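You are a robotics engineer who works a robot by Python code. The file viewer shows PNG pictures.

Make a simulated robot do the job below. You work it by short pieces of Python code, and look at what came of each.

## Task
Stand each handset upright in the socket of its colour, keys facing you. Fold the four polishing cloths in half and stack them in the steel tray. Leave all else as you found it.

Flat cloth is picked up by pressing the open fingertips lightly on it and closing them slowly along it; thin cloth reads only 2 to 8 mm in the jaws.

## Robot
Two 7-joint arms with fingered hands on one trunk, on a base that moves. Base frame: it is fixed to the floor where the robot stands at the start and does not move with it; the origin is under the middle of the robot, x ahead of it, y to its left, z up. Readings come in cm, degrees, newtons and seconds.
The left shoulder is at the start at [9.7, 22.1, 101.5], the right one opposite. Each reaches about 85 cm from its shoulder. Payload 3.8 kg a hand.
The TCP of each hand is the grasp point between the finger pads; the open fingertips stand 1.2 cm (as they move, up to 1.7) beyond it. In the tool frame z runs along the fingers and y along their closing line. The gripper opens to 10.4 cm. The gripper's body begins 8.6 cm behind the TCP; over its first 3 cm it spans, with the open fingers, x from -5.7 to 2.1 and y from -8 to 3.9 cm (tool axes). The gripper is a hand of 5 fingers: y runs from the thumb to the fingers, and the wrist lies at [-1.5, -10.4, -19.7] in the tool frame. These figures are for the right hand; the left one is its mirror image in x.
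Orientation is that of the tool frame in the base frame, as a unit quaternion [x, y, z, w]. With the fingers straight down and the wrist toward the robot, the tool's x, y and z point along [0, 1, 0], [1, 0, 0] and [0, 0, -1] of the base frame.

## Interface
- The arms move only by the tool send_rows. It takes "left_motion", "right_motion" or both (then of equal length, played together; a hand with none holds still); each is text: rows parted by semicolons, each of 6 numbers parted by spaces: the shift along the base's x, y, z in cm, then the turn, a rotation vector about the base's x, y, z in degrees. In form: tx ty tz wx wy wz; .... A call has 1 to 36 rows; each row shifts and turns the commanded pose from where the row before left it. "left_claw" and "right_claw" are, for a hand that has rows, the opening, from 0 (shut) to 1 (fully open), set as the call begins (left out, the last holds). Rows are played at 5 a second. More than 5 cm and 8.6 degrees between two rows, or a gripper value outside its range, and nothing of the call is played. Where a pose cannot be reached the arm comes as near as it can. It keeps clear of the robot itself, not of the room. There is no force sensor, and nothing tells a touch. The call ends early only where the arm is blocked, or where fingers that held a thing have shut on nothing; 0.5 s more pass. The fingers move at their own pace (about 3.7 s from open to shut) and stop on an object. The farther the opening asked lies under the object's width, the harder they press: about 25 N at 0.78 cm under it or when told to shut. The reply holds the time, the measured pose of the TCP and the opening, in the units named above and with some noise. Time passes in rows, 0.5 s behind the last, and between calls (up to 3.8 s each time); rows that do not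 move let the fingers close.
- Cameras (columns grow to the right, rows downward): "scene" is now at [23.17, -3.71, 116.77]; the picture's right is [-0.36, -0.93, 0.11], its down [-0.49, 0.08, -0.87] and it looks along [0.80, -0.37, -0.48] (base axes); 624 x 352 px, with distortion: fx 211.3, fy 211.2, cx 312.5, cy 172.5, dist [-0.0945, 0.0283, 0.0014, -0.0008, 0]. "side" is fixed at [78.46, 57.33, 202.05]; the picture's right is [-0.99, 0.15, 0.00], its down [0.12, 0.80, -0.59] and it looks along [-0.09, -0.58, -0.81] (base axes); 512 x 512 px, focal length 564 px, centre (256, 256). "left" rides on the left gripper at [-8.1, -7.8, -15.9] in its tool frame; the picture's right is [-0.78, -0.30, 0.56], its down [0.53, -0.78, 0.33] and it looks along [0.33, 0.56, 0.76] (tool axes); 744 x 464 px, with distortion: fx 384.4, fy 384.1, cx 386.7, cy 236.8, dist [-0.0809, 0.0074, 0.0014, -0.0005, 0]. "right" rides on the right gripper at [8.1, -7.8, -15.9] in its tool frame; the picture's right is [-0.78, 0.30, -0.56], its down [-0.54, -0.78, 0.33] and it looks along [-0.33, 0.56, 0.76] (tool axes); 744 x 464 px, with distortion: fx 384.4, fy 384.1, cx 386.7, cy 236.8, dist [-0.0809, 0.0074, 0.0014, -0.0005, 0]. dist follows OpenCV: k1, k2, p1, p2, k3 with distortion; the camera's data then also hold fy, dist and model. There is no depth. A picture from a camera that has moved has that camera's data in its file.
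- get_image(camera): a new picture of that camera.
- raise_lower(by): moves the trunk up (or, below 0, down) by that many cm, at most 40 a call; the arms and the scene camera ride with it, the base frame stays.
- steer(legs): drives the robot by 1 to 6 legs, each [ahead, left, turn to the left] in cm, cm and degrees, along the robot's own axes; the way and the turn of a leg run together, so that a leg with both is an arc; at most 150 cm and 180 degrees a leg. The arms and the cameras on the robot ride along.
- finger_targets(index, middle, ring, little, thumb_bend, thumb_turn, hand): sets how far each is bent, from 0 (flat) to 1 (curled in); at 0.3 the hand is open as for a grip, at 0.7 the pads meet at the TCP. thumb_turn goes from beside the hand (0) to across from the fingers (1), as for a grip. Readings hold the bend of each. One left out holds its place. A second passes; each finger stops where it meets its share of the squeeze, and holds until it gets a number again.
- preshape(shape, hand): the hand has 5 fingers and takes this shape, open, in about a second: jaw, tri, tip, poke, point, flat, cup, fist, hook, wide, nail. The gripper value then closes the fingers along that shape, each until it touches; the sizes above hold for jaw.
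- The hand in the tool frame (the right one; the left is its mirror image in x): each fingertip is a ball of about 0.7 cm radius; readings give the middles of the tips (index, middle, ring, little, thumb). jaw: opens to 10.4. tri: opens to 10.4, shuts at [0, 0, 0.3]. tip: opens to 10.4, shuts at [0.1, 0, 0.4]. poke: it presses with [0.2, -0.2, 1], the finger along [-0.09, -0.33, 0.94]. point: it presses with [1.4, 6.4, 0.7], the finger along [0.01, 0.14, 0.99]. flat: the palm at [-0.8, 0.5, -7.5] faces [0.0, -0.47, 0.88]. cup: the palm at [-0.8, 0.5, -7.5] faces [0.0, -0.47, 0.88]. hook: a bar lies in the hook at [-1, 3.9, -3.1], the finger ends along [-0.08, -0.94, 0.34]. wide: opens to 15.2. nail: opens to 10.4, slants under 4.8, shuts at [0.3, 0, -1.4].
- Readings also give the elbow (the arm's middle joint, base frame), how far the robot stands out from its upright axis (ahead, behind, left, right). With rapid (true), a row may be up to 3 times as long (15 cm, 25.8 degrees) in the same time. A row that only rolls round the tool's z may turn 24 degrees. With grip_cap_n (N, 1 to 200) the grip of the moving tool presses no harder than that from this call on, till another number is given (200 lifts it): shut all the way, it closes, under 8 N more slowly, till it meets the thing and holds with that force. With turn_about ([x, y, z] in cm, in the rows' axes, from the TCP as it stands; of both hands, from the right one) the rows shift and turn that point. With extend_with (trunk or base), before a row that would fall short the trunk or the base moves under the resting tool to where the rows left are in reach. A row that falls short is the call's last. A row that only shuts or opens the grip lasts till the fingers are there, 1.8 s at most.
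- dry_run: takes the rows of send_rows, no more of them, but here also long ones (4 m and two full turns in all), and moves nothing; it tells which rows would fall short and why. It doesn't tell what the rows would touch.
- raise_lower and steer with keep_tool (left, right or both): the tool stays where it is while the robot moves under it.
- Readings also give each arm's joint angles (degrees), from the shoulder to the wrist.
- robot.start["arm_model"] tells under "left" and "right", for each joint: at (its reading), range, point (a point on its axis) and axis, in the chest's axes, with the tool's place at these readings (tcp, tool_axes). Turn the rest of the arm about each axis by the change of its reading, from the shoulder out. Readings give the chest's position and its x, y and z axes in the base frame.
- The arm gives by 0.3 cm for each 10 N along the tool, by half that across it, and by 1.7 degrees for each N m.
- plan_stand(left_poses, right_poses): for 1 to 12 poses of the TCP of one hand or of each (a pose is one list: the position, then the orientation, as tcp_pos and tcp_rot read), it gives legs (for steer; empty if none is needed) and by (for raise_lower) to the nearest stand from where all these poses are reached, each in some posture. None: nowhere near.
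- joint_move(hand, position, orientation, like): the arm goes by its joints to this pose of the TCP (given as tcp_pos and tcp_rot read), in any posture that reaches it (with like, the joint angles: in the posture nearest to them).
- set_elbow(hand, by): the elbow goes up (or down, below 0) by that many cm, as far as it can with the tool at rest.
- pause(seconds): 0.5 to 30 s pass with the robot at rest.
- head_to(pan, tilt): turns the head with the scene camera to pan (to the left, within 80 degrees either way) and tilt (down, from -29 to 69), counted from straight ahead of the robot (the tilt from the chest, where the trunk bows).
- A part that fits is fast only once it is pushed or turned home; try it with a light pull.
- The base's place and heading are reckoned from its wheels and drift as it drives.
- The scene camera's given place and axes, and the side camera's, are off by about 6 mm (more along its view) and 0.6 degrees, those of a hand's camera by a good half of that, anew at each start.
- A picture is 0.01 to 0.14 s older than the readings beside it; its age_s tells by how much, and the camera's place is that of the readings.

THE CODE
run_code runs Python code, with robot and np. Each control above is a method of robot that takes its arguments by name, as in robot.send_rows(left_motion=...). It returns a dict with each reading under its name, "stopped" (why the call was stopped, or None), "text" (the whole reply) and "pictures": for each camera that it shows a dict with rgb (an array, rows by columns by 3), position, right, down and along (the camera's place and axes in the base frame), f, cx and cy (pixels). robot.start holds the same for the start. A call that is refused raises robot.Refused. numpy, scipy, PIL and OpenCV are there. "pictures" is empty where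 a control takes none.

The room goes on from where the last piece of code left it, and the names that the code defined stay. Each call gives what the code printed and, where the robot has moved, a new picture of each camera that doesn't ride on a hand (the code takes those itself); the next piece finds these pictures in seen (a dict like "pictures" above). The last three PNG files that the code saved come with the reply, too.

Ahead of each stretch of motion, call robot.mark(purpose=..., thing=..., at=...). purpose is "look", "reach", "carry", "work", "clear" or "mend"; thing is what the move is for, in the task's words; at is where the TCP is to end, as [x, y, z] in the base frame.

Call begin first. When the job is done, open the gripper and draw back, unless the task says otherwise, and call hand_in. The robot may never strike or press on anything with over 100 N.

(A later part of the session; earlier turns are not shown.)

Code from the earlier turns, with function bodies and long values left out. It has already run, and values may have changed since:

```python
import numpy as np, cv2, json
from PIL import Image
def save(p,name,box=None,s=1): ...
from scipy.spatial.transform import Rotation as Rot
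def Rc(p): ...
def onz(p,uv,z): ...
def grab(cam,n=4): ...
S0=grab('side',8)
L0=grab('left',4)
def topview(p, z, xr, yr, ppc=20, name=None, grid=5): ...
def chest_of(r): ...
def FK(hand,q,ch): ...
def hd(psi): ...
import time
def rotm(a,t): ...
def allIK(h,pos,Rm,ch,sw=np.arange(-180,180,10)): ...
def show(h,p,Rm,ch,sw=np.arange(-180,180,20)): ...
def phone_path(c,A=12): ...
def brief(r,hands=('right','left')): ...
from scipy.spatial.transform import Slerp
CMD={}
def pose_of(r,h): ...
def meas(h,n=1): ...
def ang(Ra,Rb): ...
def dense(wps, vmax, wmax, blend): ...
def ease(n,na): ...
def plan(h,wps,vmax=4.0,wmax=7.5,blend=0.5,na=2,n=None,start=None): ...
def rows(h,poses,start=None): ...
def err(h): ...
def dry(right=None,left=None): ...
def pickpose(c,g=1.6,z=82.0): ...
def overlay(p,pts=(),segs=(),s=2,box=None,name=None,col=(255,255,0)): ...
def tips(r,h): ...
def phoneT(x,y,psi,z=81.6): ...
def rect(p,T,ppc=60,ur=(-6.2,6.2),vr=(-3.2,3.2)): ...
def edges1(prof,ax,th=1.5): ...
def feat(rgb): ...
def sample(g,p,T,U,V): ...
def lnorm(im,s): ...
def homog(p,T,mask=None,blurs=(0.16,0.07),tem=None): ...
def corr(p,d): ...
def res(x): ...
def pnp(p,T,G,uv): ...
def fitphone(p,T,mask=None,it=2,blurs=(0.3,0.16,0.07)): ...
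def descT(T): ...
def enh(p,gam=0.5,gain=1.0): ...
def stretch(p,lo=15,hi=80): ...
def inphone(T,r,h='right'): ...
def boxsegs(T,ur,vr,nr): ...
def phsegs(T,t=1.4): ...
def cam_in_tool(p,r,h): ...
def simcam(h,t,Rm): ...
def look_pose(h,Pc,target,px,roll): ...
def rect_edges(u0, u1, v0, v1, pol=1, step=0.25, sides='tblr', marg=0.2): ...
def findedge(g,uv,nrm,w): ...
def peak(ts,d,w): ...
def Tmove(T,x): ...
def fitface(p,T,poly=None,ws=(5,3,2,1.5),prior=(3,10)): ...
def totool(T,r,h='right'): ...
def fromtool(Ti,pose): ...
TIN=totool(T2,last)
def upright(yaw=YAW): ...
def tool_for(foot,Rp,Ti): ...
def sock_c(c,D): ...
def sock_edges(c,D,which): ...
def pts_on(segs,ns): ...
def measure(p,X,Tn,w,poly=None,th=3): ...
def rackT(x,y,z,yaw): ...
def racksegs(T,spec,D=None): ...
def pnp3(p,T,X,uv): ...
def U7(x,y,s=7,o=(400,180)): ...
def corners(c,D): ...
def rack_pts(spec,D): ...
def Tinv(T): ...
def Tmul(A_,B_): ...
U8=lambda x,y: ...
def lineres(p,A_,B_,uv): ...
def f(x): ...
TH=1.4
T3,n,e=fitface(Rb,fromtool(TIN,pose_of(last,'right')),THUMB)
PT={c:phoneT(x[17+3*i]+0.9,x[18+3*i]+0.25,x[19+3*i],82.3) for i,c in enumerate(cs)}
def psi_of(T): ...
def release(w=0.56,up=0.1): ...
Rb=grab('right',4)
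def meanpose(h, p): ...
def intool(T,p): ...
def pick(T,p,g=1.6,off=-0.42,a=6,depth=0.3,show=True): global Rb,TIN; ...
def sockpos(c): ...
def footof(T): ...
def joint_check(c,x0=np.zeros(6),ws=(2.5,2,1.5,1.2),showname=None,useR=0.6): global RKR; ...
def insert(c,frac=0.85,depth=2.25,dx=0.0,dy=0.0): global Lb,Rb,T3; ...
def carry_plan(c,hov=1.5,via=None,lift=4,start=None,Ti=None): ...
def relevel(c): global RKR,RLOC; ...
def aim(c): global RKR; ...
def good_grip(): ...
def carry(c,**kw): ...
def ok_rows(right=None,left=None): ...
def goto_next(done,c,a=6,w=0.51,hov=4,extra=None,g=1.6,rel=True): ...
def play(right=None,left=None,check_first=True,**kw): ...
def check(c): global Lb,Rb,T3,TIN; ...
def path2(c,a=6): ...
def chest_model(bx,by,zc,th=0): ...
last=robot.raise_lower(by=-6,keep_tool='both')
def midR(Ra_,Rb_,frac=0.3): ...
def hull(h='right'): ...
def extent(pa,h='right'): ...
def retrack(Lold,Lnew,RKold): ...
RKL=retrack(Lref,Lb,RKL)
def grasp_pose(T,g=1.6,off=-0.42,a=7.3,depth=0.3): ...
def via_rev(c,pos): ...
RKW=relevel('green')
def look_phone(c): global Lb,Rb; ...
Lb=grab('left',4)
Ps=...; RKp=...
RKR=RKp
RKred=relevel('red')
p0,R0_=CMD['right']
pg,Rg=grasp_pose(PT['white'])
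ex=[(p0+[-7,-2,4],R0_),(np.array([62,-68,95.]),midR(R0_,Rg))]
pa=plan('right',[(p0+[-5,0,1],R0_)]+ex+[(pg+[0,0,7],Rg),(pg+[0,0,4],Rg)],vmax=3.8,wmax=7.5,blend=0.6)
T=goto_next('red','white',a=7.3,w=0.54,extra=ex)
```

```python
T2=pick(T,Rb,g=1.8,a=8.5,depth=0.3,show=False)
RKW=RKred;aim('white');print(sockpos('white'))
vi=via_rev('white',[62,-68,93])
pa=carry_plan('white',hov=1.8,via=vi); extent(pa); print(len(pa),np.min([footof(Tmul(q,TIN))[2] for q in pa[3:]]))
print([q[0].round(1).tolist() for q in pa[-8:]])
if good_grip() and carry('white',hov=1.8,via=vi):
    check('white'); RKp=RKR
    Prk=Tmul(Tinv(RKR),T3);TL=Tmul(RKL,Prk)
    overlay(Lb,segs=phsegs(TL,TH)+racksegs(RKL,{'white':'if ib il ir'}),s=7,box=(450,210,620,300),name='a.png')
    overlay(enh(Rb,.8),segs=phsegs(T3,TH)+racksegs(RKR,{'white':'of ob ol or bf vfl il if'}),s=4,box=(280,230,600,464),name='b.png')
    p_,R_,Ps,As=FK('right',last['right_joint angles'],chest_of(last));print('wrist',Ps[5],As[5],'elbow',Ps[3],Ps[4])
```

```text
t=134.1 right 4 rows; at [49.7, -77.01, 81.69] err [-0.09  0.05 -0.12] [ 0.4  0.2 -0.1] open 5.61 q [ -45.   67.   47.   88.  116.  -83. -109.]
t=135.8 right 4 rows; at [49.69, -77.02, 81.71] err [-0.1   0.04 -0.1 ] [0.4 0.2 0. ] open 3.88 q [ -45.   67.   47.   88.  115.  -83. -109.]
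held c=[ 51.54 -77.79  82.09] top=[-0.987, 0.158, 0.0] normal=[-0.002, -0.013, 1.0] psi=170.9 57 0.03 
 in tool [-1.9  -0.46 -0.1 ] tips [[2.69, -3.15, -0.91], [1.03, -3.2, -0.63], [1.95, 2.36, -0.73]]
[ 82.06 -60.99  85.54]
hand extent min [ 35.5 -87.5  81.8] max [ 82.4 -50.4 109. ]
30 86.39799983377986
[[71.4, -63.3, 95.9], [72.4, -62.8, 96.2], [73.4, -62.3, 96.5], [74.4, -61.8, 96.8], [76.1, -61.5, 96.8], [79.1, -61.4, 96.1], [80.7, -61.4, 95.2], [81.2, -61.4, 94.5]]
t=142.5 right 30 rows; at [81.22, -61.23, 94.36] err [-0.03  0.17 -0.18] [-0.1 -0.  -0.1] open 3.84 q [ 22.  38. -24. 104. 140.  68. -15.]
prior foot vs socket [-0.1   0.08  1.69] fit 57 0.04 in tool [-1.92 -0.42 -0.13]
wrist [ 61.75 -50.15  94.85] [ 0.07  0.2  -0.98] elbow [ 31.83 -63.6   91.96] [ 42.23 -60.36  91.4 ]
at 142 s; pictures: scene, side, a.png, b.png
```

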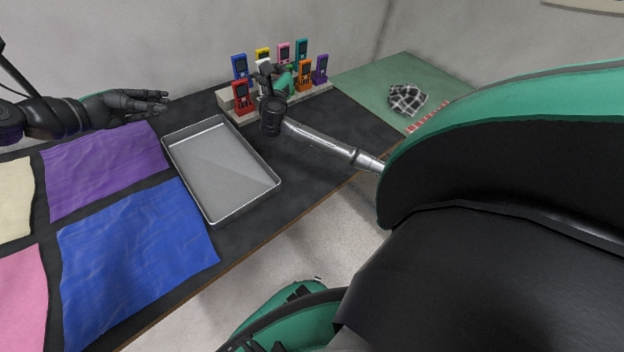

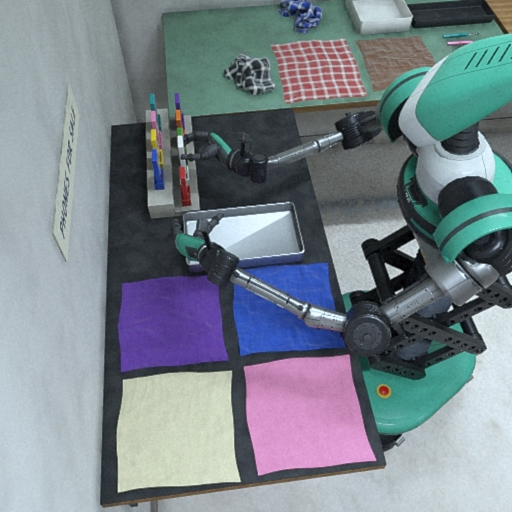

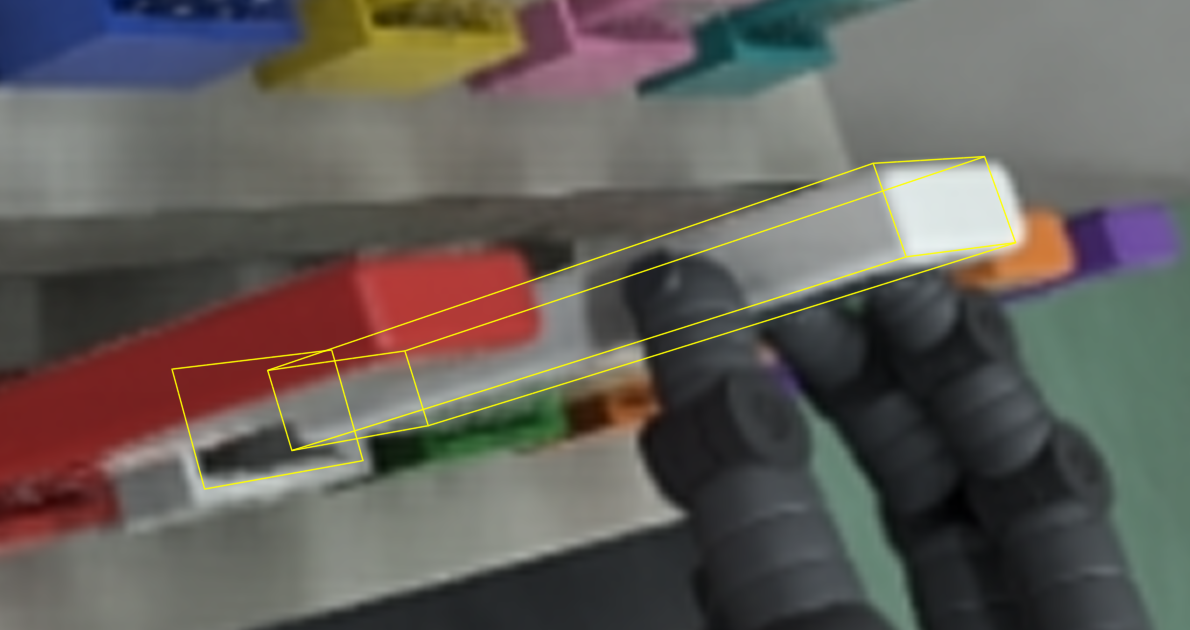

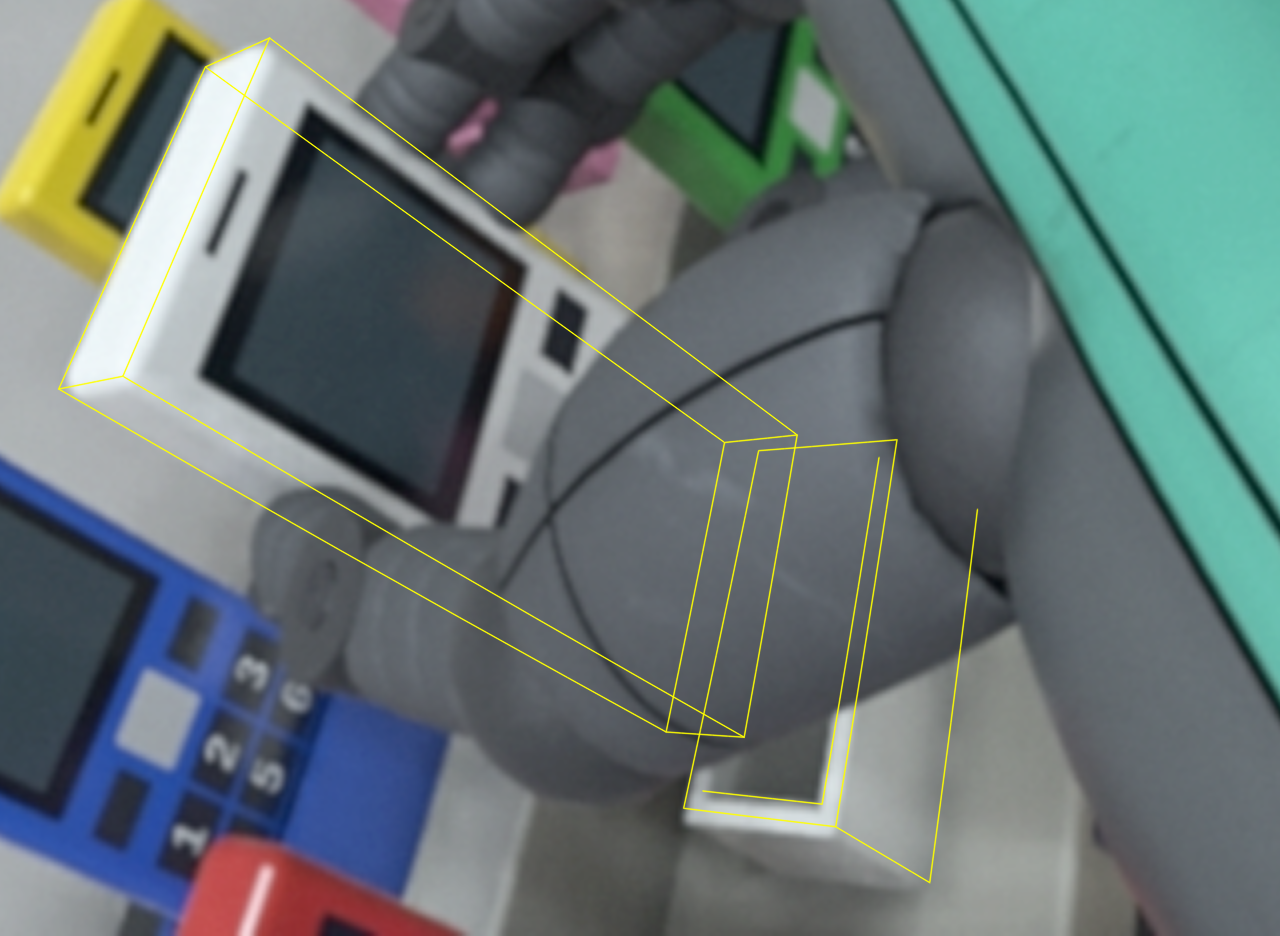

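```python
RKR=(RKp[0]+[0.02,0.23,-0.03],RKp[1])
insert('white',dx=0.0,depth=2.35,frac=0.6)
save(Rb,'b.png',(260,200,620,464),3)
```

```text
turn [ 0.69 -0.78 -0.14]
t=144.3 right 7 rows; at [81.22, -61.28, 90.34] err [-0.04  0.05 -0.12] [ 0.2  0.1 -0.2] open 3.84 q [ 21.  36. -25.  98. 134.  65.  -8.]
foot z rel [-0.03 -0.07 -2.32] slip [ 0.   -0.    0.02] [ 0.2  0.6 -0.1]
at 144 s; pictures: scene, side, a.png, b.png
```

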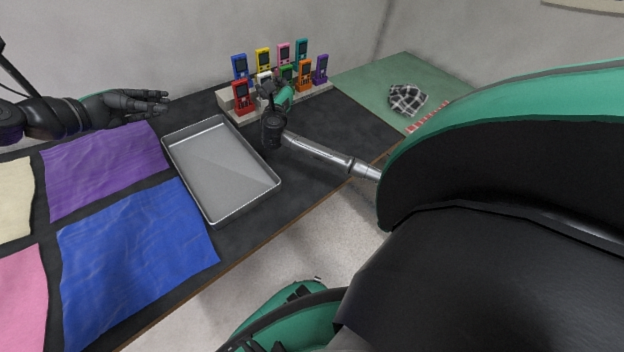

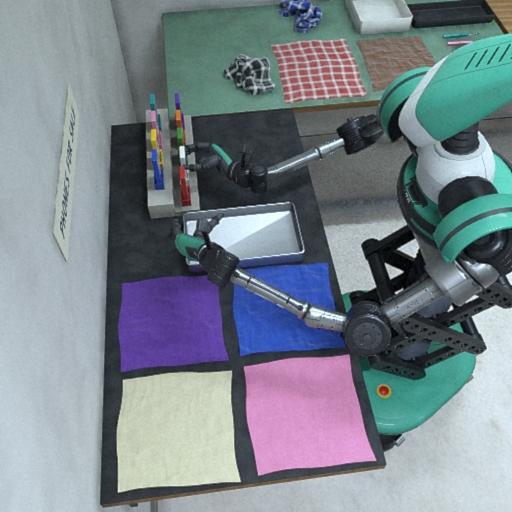

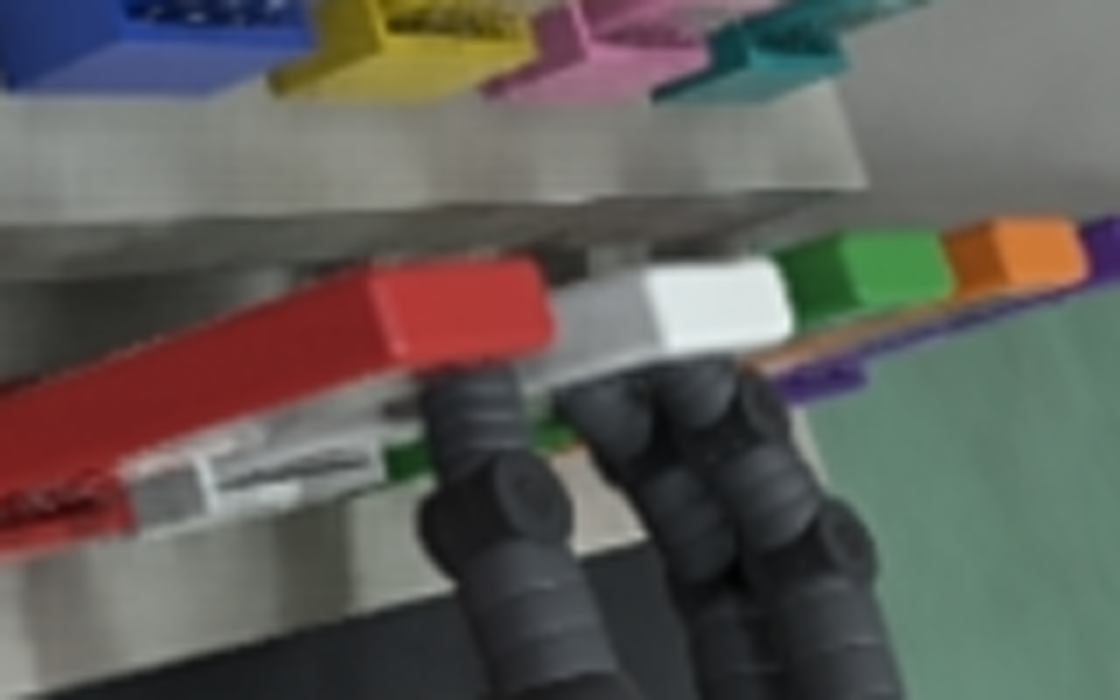

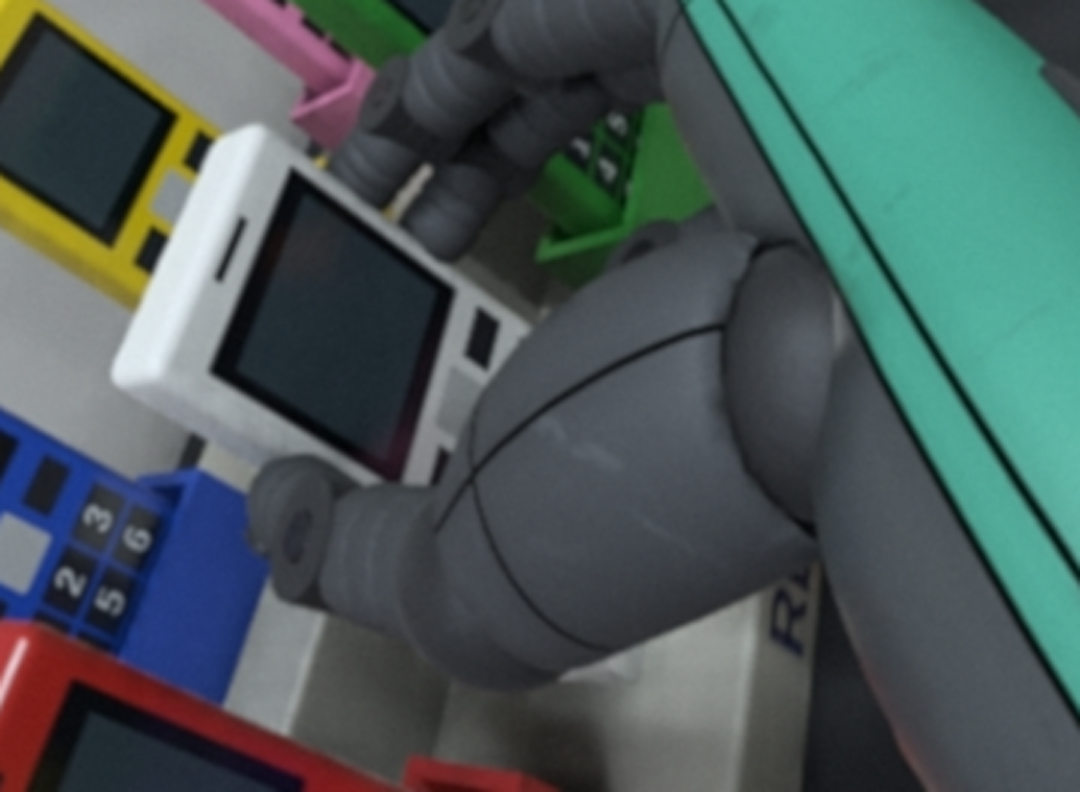

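```python
p0,R0_=CMD['right']
robot.mark(purpose='clear',thing='white handset',at=(p0+[-9,0,4]).round(1).tolist())
release(w=0.52,up=-0.1)
play(plan('right',[(p0+[-5,0,0.6],R0_),(p0+[-9,0,4],R0_)],vmax=3,na=1))
Rb=grab('right',4);Lb=grab('left',4);Cb=grab('scene',6);Sb=grab('side',6)
Image.fromarray(np.vstack([cv2.resize(Lb['rgb'][140:310,400:660],None,fx=4,fy=4,interpolation=cv2.INTER_CUBIC),cv2.resize(Cb['rgb'][25:135,205:335],None,fx=8,fy=8,interpolation=cv2.INTER_CUBIC)])).save('a.png')
topview(S0,80.7,(42,106),(-50,32),14,'b.png')
topview(L0,80.7,(42,106),(-50,32),14,'c.png')
```

```text
t=145.3 right 3 rows; at [81.2, -61.24, 90.21] err [-0.06  0.09 -0.15] [ 0.2  0.1 -0.2] open 5.34 q [ 21.  36. -25.  98. 134.  65.  -8.]
t=146.9 right 5 rows; at [72.25, -61.3, 94.35] err [-0.01  0.03 -0.11] [ 0.1  0.1 -0.3] open 5.47 q [  4.  46. -17. 122. 138.  74. -10.]
at 147 s; pictures: scene, side, a.png, b.png, c.png
```

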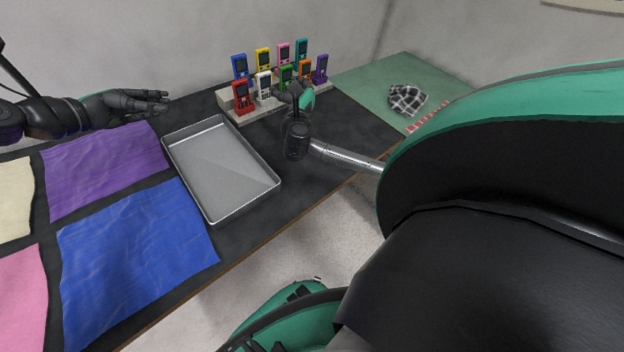

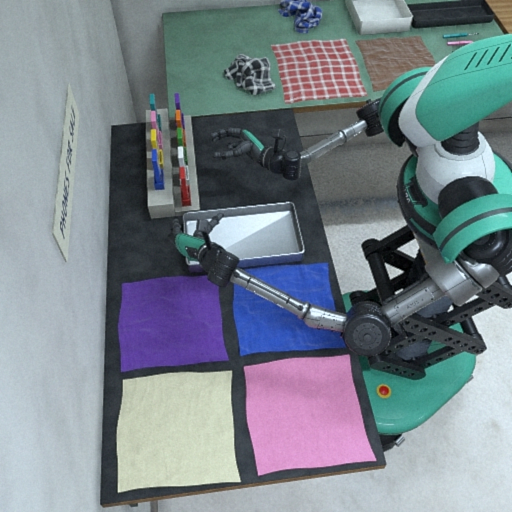

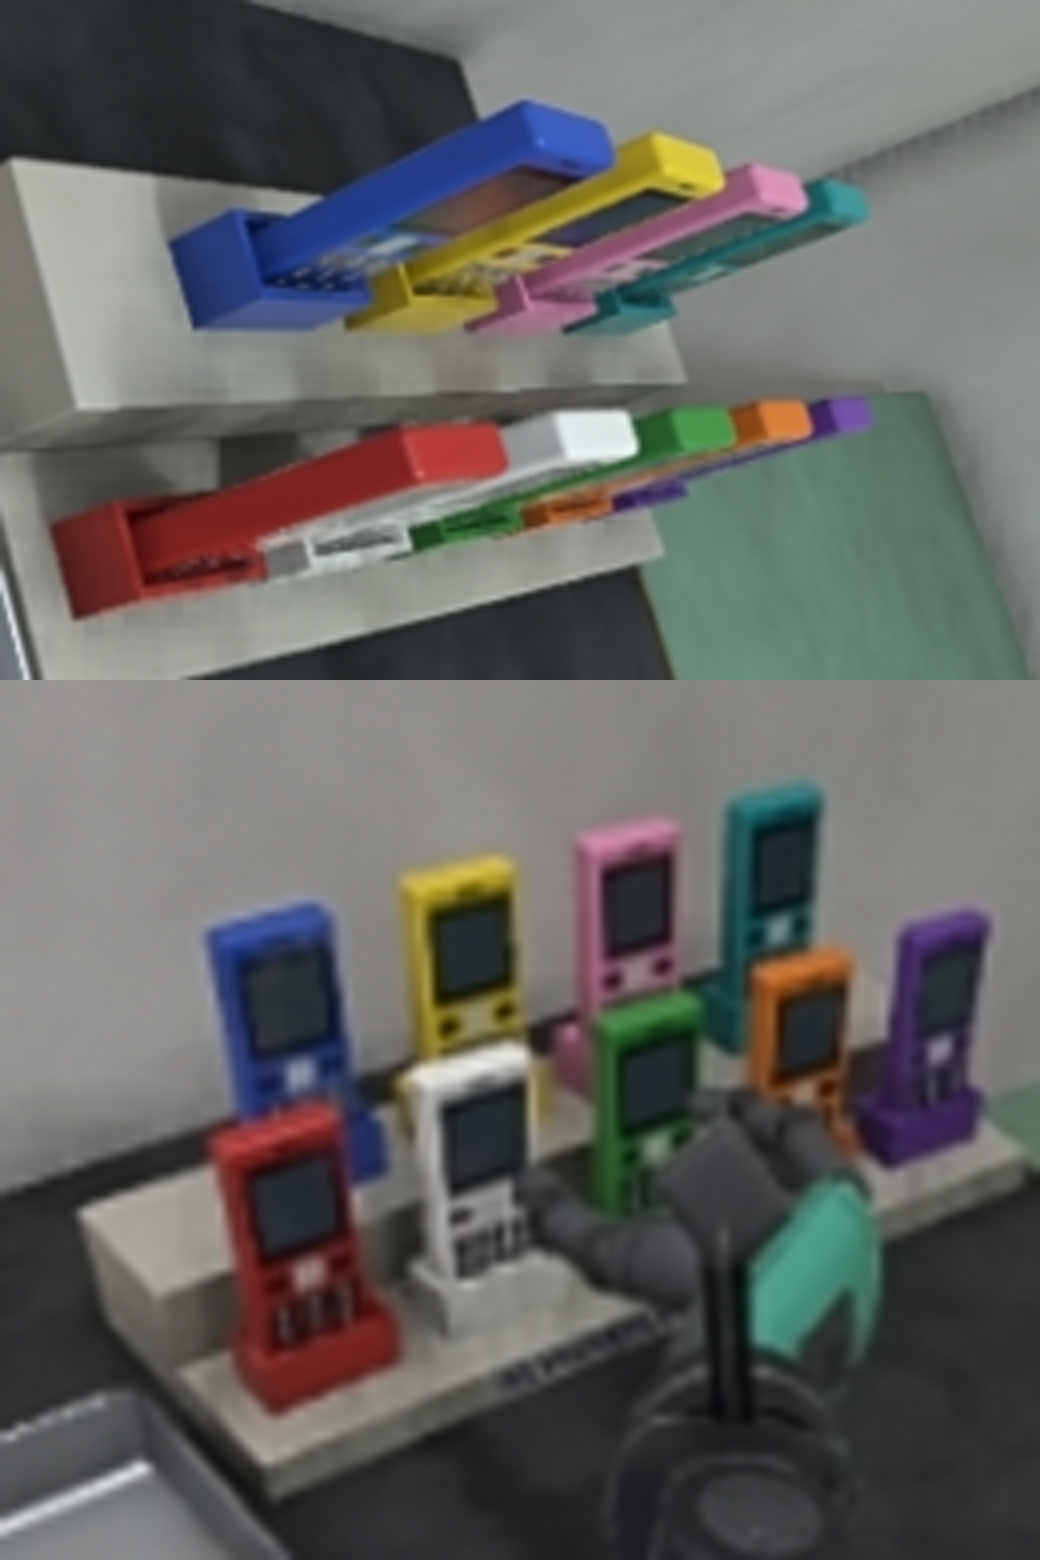

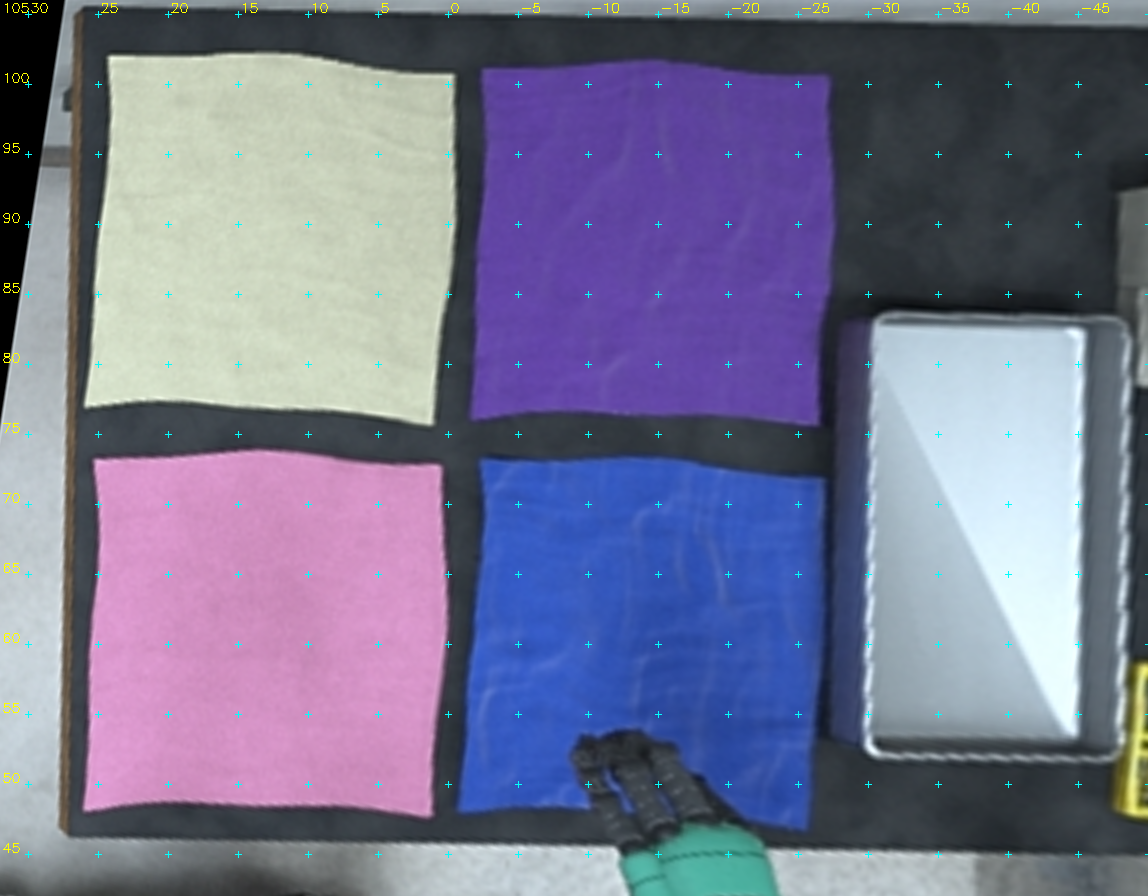

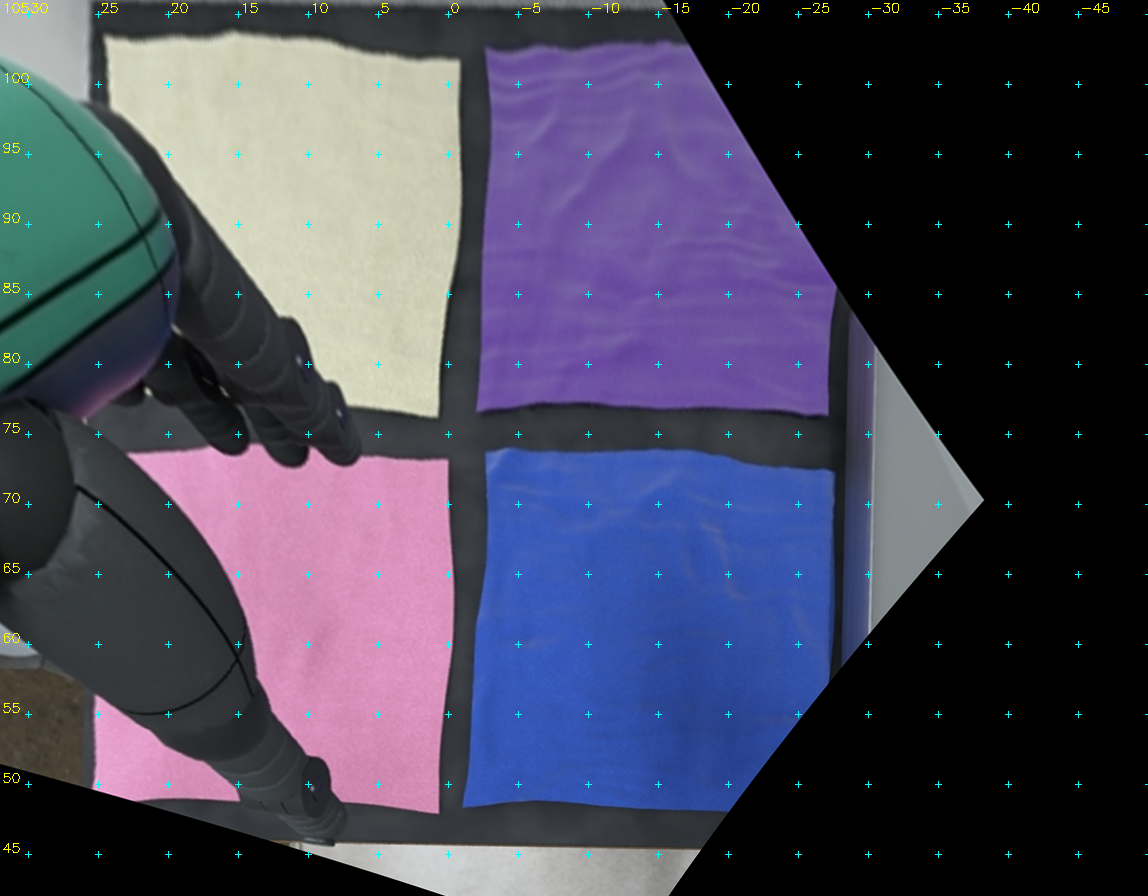

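```python
def downR(phi,h,yaw=10,roll=3,tilt=0):
    # tool y along heading phi; hands splayed a little so the cameras stay apart; tilt>0 lowers the wrist
    s=1 if h=='right' else -1
    y=hd(phi);z=np.array([0,0,-1.]);x=np.cross(y,z)
    Rm=np.c_[x,y,z]
    Rm=rotm(np.array([0,0,1.]),np.radians(s*yaw))@Rm
    Rm=rotm(Rm[:,1],np.radians(s*roll))@Rm
    return rotm(np.cross(y,z),np.radians(-tilt))@Rm
def pair(c,phi,sep=20.6,**k):
    lf=hd(phi+90);c=np.array(c,float)
    return {'left':(c+lf*sep/2,downR(phi,'left',**k)),'right':(c-lf*sep/2,downR(phi,'right',**k))}
q=pair([60,0,82],0,tilt=10)
for h in q: print(h,q[h][1].round(2).tolist(),'cam',simcam(h,*q[h])['position'],'wrist',q[h][0]+q[h][1]@[1.5 if h=='left' else -1.5,-10.4,-19.7])
def best_margin(h,pose,ch,zmin=90):
    so=[m for s,q_,m,e in allIK(h,pose[0],pose[1],ch,np.arange(-150,1,15)) if e[2]>zmin or e[0]<37]
    W=pose[0]+pose[1]@[1.5 if h=='left' else -1.5,-10.4,-19.7];d=np.linalg.norm(W-(ch[0]+ch[1]@[3.97,22.1 if h=='left' else -22.1,0]))
    return min(max(so),(62-d)*8) if so else -1
def score(prs,ch): return [round(min(best_margin(h,p_[h],ch) for p_ in prs)) for h in('left','right')]
TRAY=[pair([68,-41,97],-90),pair([68,-32,84],-90,tilt=10)]
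BLUE=[pair([60.7,-14,81.5],-90),pair([60.7,-14,96],-90)]
res_=[]
t0=time.time()
for th in(-25,-35,-45,-55):
  for bx in(17,23):
    for by in(-20,-12,-4,4):
      for zc in(115,122):
        ch=chest_model(bx,by,zc,th); a_=score(TRAY,ch)
        res_.append((min(a_),th,bx,by,zc,a_,score(BLUE,ch) if min(a_)>0 else None))
for r_ in sorted(res_,key=lambda t:-t[0])[:16]:print(r_)
print(time.time()-t0)
```

```text
left [[0.18, 0.97, 0.16], [0.98, -0.17, -0.05], [-0.02, 0.17, -0.99]] cam [48.25  4.45 96.53] wrist [46.94 14.6  99.59]
right [[-0.18, 0.97, 0.16], [0.98, 0.17, 0.05], [0.02, 0.17, -0.99]] cam [48.34 -4.47 96.54] wrist [ 46.94 -14.6   99.59]
(22, -55, 23, 4, 115, [31, 22], [22, 10])
(20, -45, 23, -4, 122, [27, 20], [27, 8])
(18, -45, 23, -4, 115, [48, 18], [21, 3])
(17, -25, 23, -12, 115, [27, 17], [31, 3])
(16, -35, 23, -4, 115, [16, 20], [29, 11])
(15, -35, 23, -12, 115, [51, 15], [23, -1])
(14, -55, 23, -4, 122, [56, 14], [20, 2])
(13, -35, 23, -12, 122, [38, 13], [30, 0])
(12, -45, 17, -4, 115, [12, 15], [34, 4])
(12, -55, 23, -4, 115, [50, 12], [15, 0])
(11, -25, 23, -20, 115, [48, 11], [28, -1])
(11, -35, 17, -12, 115, [21, 11], [37, -1])
(11, -55, 23, 4, 122, [11, 22], [28, 14])
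(9, -25, 23, -20, 122, [44, 9], [35, -1])
(9, -45, 23, -12, 115, [49, 9], [17, -1])
(9, -45, 23, -12, 122, [54, 9], [22, -1])
1.709587812423706
at 147 s; pictures: none, as the robot has not moved
```

```python
res_=[]
for th in(-38,-44,-50,-56):
  for bx in(20,22.5):
    for by in(-4,-1,2,5):
      for zc in(118,121):
        ch=chest_model(bx,by,zc,th); a_=score(TRAY,ch);b_=score(BLUE,ch)
        res_.append((min(a_+b_),th,bx,by,zc,a_,b_))
for r_ in sorted(res_,key=lambda t:-t[0])[:8]:print(r_)
for nm,c,phi in(('purple',[88.3,-14.8],0),('cream',[88.8,12.2],-3),('pink',[61,13.3],0),('pink',[61,13.3],-90)):
    prs=[pair([*c,81.5],phi),pair([c[0]-(6 if c[0]>80 else 0),c[1],97],phi)];res_=[]
    for th in(15,0,-10,-20,-35,-50):
      for bx in(15,22.5):
        for by in(-12,-5,2,9,16,23,30):
            a_=score(prs,chest_model(bx,by,119,th))
            if min(a_)>=12:res_.append((round(np.hypot(bx-22.5,by-1)+0.4*abs(th+48)),th,bx,by,a_))
    print(nm,phi,sorted(res_)[:5])
for uv in[(365,245),(385,232),(395,290),(400,200)]:print(uv,[onz(Sb,uv,z).round() for z in(40,60,80)])
save(Sb,'a.png',(330,20,512,460),2.5)
```

```text
(13, -56, 22.5, 5, 118, [18, 21], [25, 13])
(10, -50, 22.5, 2, 118, [18, 22], [26, 10])
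(10, -56, 22.5, 2, 118, [36, 18], [22, 10])
(10, -56, 22.5, 2, 121, [26, 19], [25, 10])
(9, -44, 22.5, -1, 118, [17, 21], [28, 9])
(9, -50, 22.5, -1, 121, [26, 18], [26, 9])
(9, -56, 22.5, 5, 121, [9, 21], [28, 14])
(8, -38, 22.5, -4, 118, [15, 22], [30, 8])
purple 0 [(16, -10, 22.5, 2, [41, 22]), (20, 0, 22.5, 2, [16, 51]), (21, -10, 22.5, -5, [46, 27]), (25, 0, 22.5, -5, [35, 48]), (28, -10, 22.5, -12, [41, 26])]
cream -3 [(20, 0, 22.5, 2, [47, 34]), (23, -10, 22.5, 9, [42, 20]), (25, 0, 22.5, -5, [40, 14]), (27, 0, 22.5, 9, [46, 45]), (30, -10, 22.5, 16, [44, 28])]
pink 0 [(25, -10, 15, -5, [12, 29]), (27, 0, 15, 2, [16, 26]), (29, 0, 15, -5, [19, 36]), (30, -10, 15, -12, [19, 16]), (30, 0, 15, 9, [15, 20])]
pink -90 [(26, 15, 22.5, 2, [34, 13]), (27, 0, 22.5, 9, [47, 12]), (30, -10, 22.5, 16, [47, 15]), (30, 0, 15, 9, [18, 13]), (32, -10, 15, 16, [37, 15])]
(365, 245) [array([ 21., -59.,  40.]), array([ 28., -45.,  60.]), array([ 35., -30.,  80.])]
(385, 232) [array([ 12., -64.,  40.]), array([ 20., -49.,  60.]), array([ 28., -34.,  80.])]
(395, 290) [array([ 16., -39.,  40.]), array([ 24., -27.,  60.]), array([ 31., -15.,  80.])]
(400, 200) [array([  2., -78.,  40.]), array([ 11., -61.,  60.]), array([ 21., -45.,  80.])]
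at 147 s; pictures: a.png
```

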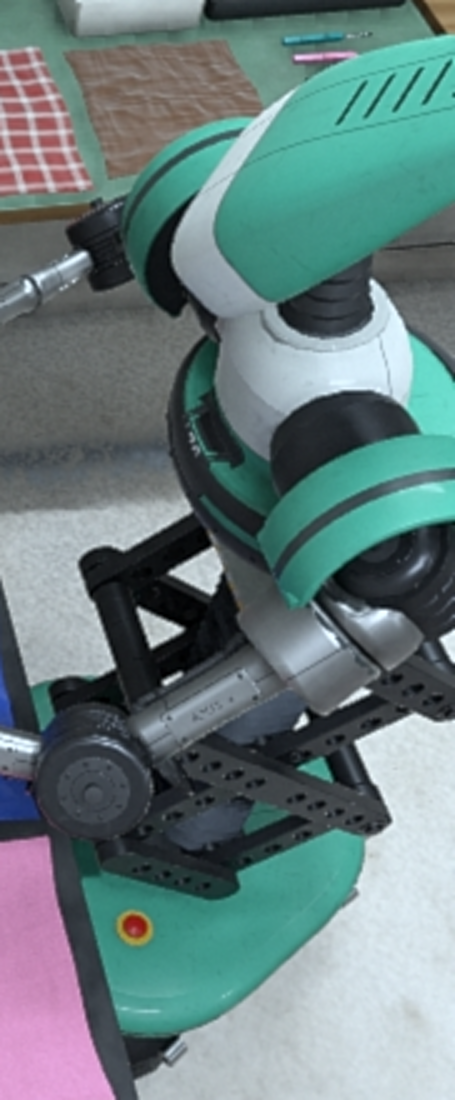

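```python
def base_of(r): return np.array(r['robot x, y, heading'],float)
def Tbase(b): return np.array([b[0],b[1],0.]),Rot.from_euler('z',b[2],degrees=True).as_matrix()
def ride(pose,b_from,b_to): return Tmul(Tmul(Tbase(b_to),Tinv(Tbase(b_from))),pose)
def leg_to(b0,b1):
    # a leg with a turn is an arc: solve for the robot-axis travel that ends at b1
    d=Tbase(b0)[1].T@np.r_[np.array(b1[:2])-b0[:2],0]; t=np.radians(b1[2]-b0[2])
    if abs(t)<1e-4: return [float(d[0]),float(d[1]),0.]
    V=np.array([[np.sin(t),-(1-np.cos(t))],[1-np.cos(t),np.sin(t)]])/t
    v=np.linalg.solve(V,d[:2]); return [float(v[0]),float(v[1]),float(np.degrees(t))]
BT=np.array([22.5,3,-53.]); b0=base_of(last); print(b0,leg_to(b0,BT))
hv=pair([60.75,-13.9,89],-93.2)
tg={h:ride(hv[h],BT,b0) for h in hv}
print({h:tg[h][0] for h in tg},ang(tg['right'][1],CMD['right'][1]),ang(tg['left'][1],CMD['left'][1]))
def plan2(wl,wr,**k):
    a_=plan('left',wl,**k);b_=plan('right',wr,**k);n=max(len(a_),len(b_))
    return plan('right',wr,n=n,**k),plan('left',wl,n=n,**k)
def camgap(pr,pl): return min(np.linalg.norm(simcam('right',*a_)['position']-simcam('left',*b_)['position']) for a_,b_ in zip(pr,pl))
def handgap(pr,pl): return min(np.linalg.norm((a_[0]+hull('right')@a_[1].T)[:,None]-(b_[0]+hull('left')@b_[1].T)[None],axis=2).min() for a_,b_ in zip(pr,pl))
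pr,pl=plan2([tg['left']],[(np.array([56,-42,96.]),Slerp([0,1],Rot.from_matrix([CMD['right'][1],tg['right'][1]]))(0.55).as_matrix()),tg['right']],vmax=4,wmax=7.5,blend=1.0)
print(len(pr),camgap(pr,pl),handgap(pr,pl));extent(pr);extent(pl,'left');dry(pr,pl)
# where the hands and elbows ride during the drive
lg=leg_to(b0,BT)
for s_ in(.25,.5,.75,1):
    t=np.radians(lg[2]*s_);V=np.array([[np.sin(t),-(1-np.cos(t))],[1-np.cos(t),np.sin(t)]])/t
    b=np.r_[b0[:2]+Tbase(b0)[1][:2,:2]@V@(np.array(lg[:2])*s_),b0[2]+lg[2]*s_];print(b,{h:ride(tg[h],b0,b)[0].round() for h in tg})
```

```text
[ 18.21 -24.46   0.2 ] [-8.675378707512857, 27.480307703194544, -53.2]
{'left': array([61.28,  3.93, 89.  ]), 'right': array([ 48.03, -11.85,  89.  ])} 99.65189693755167 86.19715891836431
18 8.924277417346683 4.928517722422817
hand extent min [ 37.  -66.4  88. ] max [ 72.6   0.9 113.9]
hand extent min [ 48.2 -34.7  88. ] max [ 86.7  13.5 114. ]
right hand would fall short: row 5, 6, 7, 8, 9, 10, 11, 12 (row 5: joint 4 at its end (1 is at the shoulder); short by 1.6 cm and 3.0 degrees; another posture of the arm reaches the last pose; with extend_with the robot looks for a place from which the rows are in reach)
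left fingertips at the last pose, as now bent (base frame): [[64.5, -0.9, 88.7], [65.8, 0.1, 88.5], [67.2, 1.2, 88.8], [68.2, 2.4, 90.6], [57.4, 8.5, 88.8]]
right fingertips at the last pose, as now bent (base frame): [[51.5, -12.8, 88.6], [50.5, -14.3, 88.5], [46.0, -13.8, 94.4], [45.3, -14.9, 94.9], [44.9, -10.0, 88.6]]
[ 16.83 -17.41 -13.1 ] {'left': array([65.,  0., 89.]), 'right': array([ 49., -12.,  89.])}
[ 17.11 -10.22 -26.4 ] {'left': array([68., -4., 89.]), 'right': array([ 49., -12.,  89.])}
[ 19.03  -3.3  -39.7 ] {'left': array([70., -9., 89.]), 'right': array([ 50., -13.,  89.])}
[ 22.5   3.  -53. ] {'left': array([ 71., -14.,  89.]), 'right': array([ 50., -13.,  89.])}
at 147 s; pictures: scene, side
```

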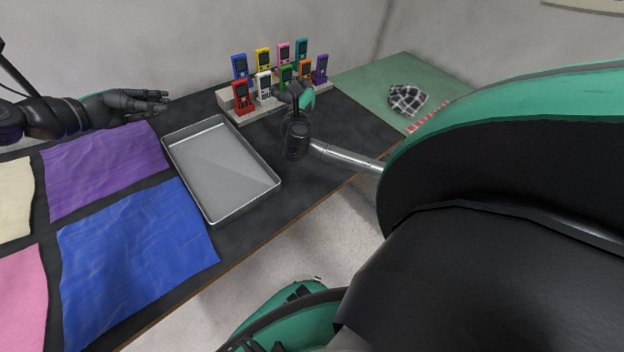

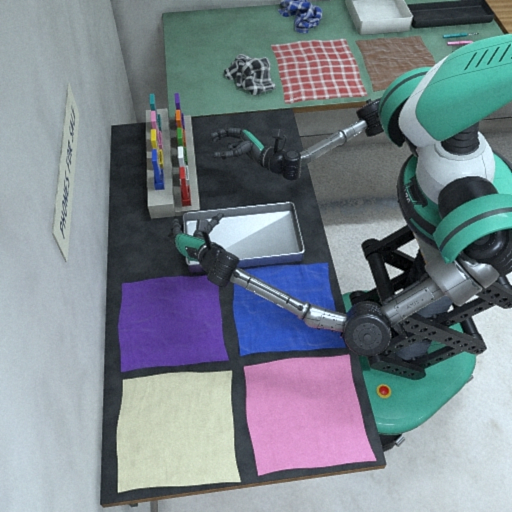

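```python
mid=Slerp([0,1],Rot.from_matrix([CMD['right'][1],tg['right'][1]]))(0.7).as_matrix()
for v in([66,-38,95],[62,-35,93]):
    pr,pl=plan2([tg['left']],[(np.array(v,float),mid),tg['right']],vmax=4,wmax=7.5,blend=1.0)
    print(v,len(pr),camgap(pr,pl),handgap(pr,pl));print(robot.dry_run(right_motion=rows('right',pr),left_motion=rows('left',pl))['text'].split('\n')[0])
show('right',*tg['right'],chest_of(last),np.arange(-150,1,15))
BN=[pair([60.75,-14.3,81.5],-3),pair([60.75,-14.3,96],-3)]
res_=[]
for th in(-25,-32,-39,-46,-53):
  for bx in(17,20,22.5):
    for by in(-16,-12,-8,-4,0,3):
        ch=chest_model(bx,by,118.5,th); a_=score(TRAY,ch);b_=score(BN,ch)
        res_.append((min(a_+b_),th,bx,by,a_,b_))
for r_ in sorted(res_,key=lambda t:-t[0])[:10]:print(r_)
```

```text
[66, -38, 95] 20 8.924277417346683 4.928517722422817
right hand would fall short: row 16, 17, 18, 19, 20 (row 16: the arm would meet the robot's body; short by 2.1 cm and 2.0 degrees; another posture of the arm reaches the last pose; with extend_with the robot looks for a place from which the rows are in reach)
[62, -35, 93] 19 8.924277417346683 4.928517722422817
right hand would fall short: row 15, 16, 17, 18, 19 (row 15: the arm would meet the robot's body; short by 1.2 cm and 1.0 degrees; another posture of the arm reaches the last pose; with extend_with the robot looks for a place from which the rows are in reach)
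    -135 [ 133.  -20. -112.  110.   93.  -82.  155.] 3 [ 46. -34. 128.]
    -135 [ 133.  -20. -112.  110.  -87.   82.  -25.] 3 [ 46. -34. 128.]
    -120 [ 120.  -15. -108.  110.   83.  -93.  154.] 8 [ 49. -36. 123.]
    -120 [ 120.  -15. -108.  110.  -97.   93.  -26.] 8 [ 49. -36. 123.]
    -105 [ 107.  -12. -103.  110.   73. -105.  152.] 10 [ 51. -37. 118.]
    -105 [ 107.  -12. -103.  110. -107.  105.  -28.] 10 [ 51. -37. 118.]
(-1, -25, 17, -12, [-1, 20], [-1, 31])
(-1, -25, 17, -8, [-1, 21], [-1, 30])
(-1, -25, 17, -4, [-1, 20], [1, 30])
(-1, -25, 17, 0, [-1, 19], [6, 31])
(-1, -25, 17, 3, [-1, 19], [10, 33])
(-1, -25, 20, -16, [18, 15], [-1, 26])
(-1, -25, 20, -12, [-1, 19], [-1, 24])
(-1, -25, 20, -8, [-1, 20], [-1, 23])
(-1, -25, 20, -4, [-1, 19], [-1, 23])
(-1, -25, 20, 0, [-1, 18], [1, 24])
at 147 s; pictures: scene, side
```

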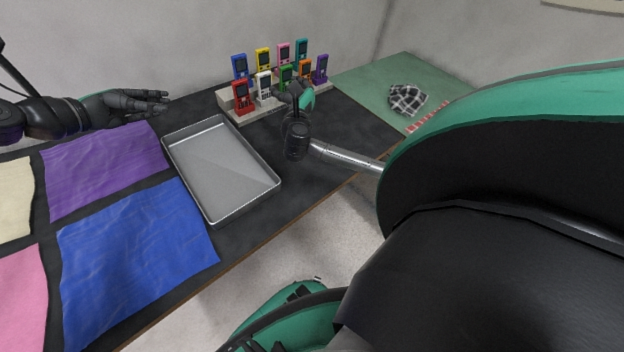

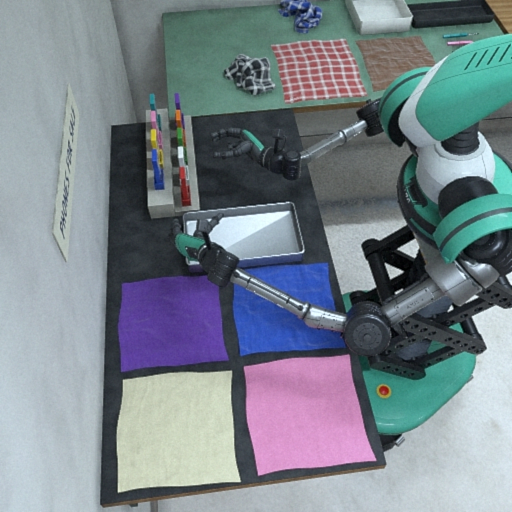

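```python
hv=pair([60.6,-14.4,88],-3.0)
robot.mark(purpose='reach',thing='blue polishing cloth',at=[60.1,-24.7,81.8])
last=robot.raise_lower(by=4); brief(last); print(last['chest position'])
for h in CMD: CMD[h]=pose_of(last,h)
mid=Slerp([0,1],Rot.from_matrix([CMD['right'][1],hv['right'][1]]))(0.6).as_matrix()
pr,pl=plan2([hv['left']],[(np.array([65,-42,96.]),mid),hv['right']],vmax=4,wmax=7.8,blend=1.0)
print(len(pr),camgap(pr,pl),handgap(pr,pl));extent(pr);extent(pl,'left')
dn=pair([60.6,-14.4,81.7],-3.0);up=pair([66,-14.4,97],-3.0)
dry(pr+[dn['right'],up['right']],pl+[dn['left'],up['left']])
```

```text
t=148.1 stopped=None
 right pos [72.26, -61.3, 98.25] rot [0.738, -0.018, 0.675, 0.009] open 5.47 q [-1.6, 24.5, -5.4, 118.8, 130.1, 59.6, -25.0]
 left pos [79.81, -33.3, 99.5] rot [0.552, 0.576, -0.539, 0.27] open 10.37 q [52.2, 3.0, -24.9, 64.5, 70.1, -61.4, 42.7]
[18.14, -24.37, 118.94]
18 8.924277417346676 4.928517722422816
hand extent min [ 45.8 -66.6  87. ] max [ 73.1 -16.3 112.6]
hand extent min [ 50.2 -34.8  87. ] max [ 86.7   2.5 117.2]
right hand would fall short: row 9, 10, 11, 12, 13, 14, 15, 16, 17, 18, 19, 20 (row 9: joint 5 at its end (1 is at the shoulder); short by 1.2 cm and 4.0 degrees; another posture of the arm reaches the last pose; with extend_with the robot looks for a place from which the rows are in reach)
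left fingertips at the last pose, as now bent (base frame): [[72.0, -6.1, 96.9], [72.4, -4.4, 96.7], [72.9, -2.8, 97.0], [73.0, -1.2, 98.8], [60.7, -2.9, 96.9]]
right fingertips at the last pose, as now bent (base frame): [[68.8, -23.3, 96.8], [68.9, -25.1, 96.7], [65.1, -27.5, 102.6], [65.2, -28.8, 103.1], [61.9, -25.1, 96.8]]
at 148 s; pictures: scene, side
```

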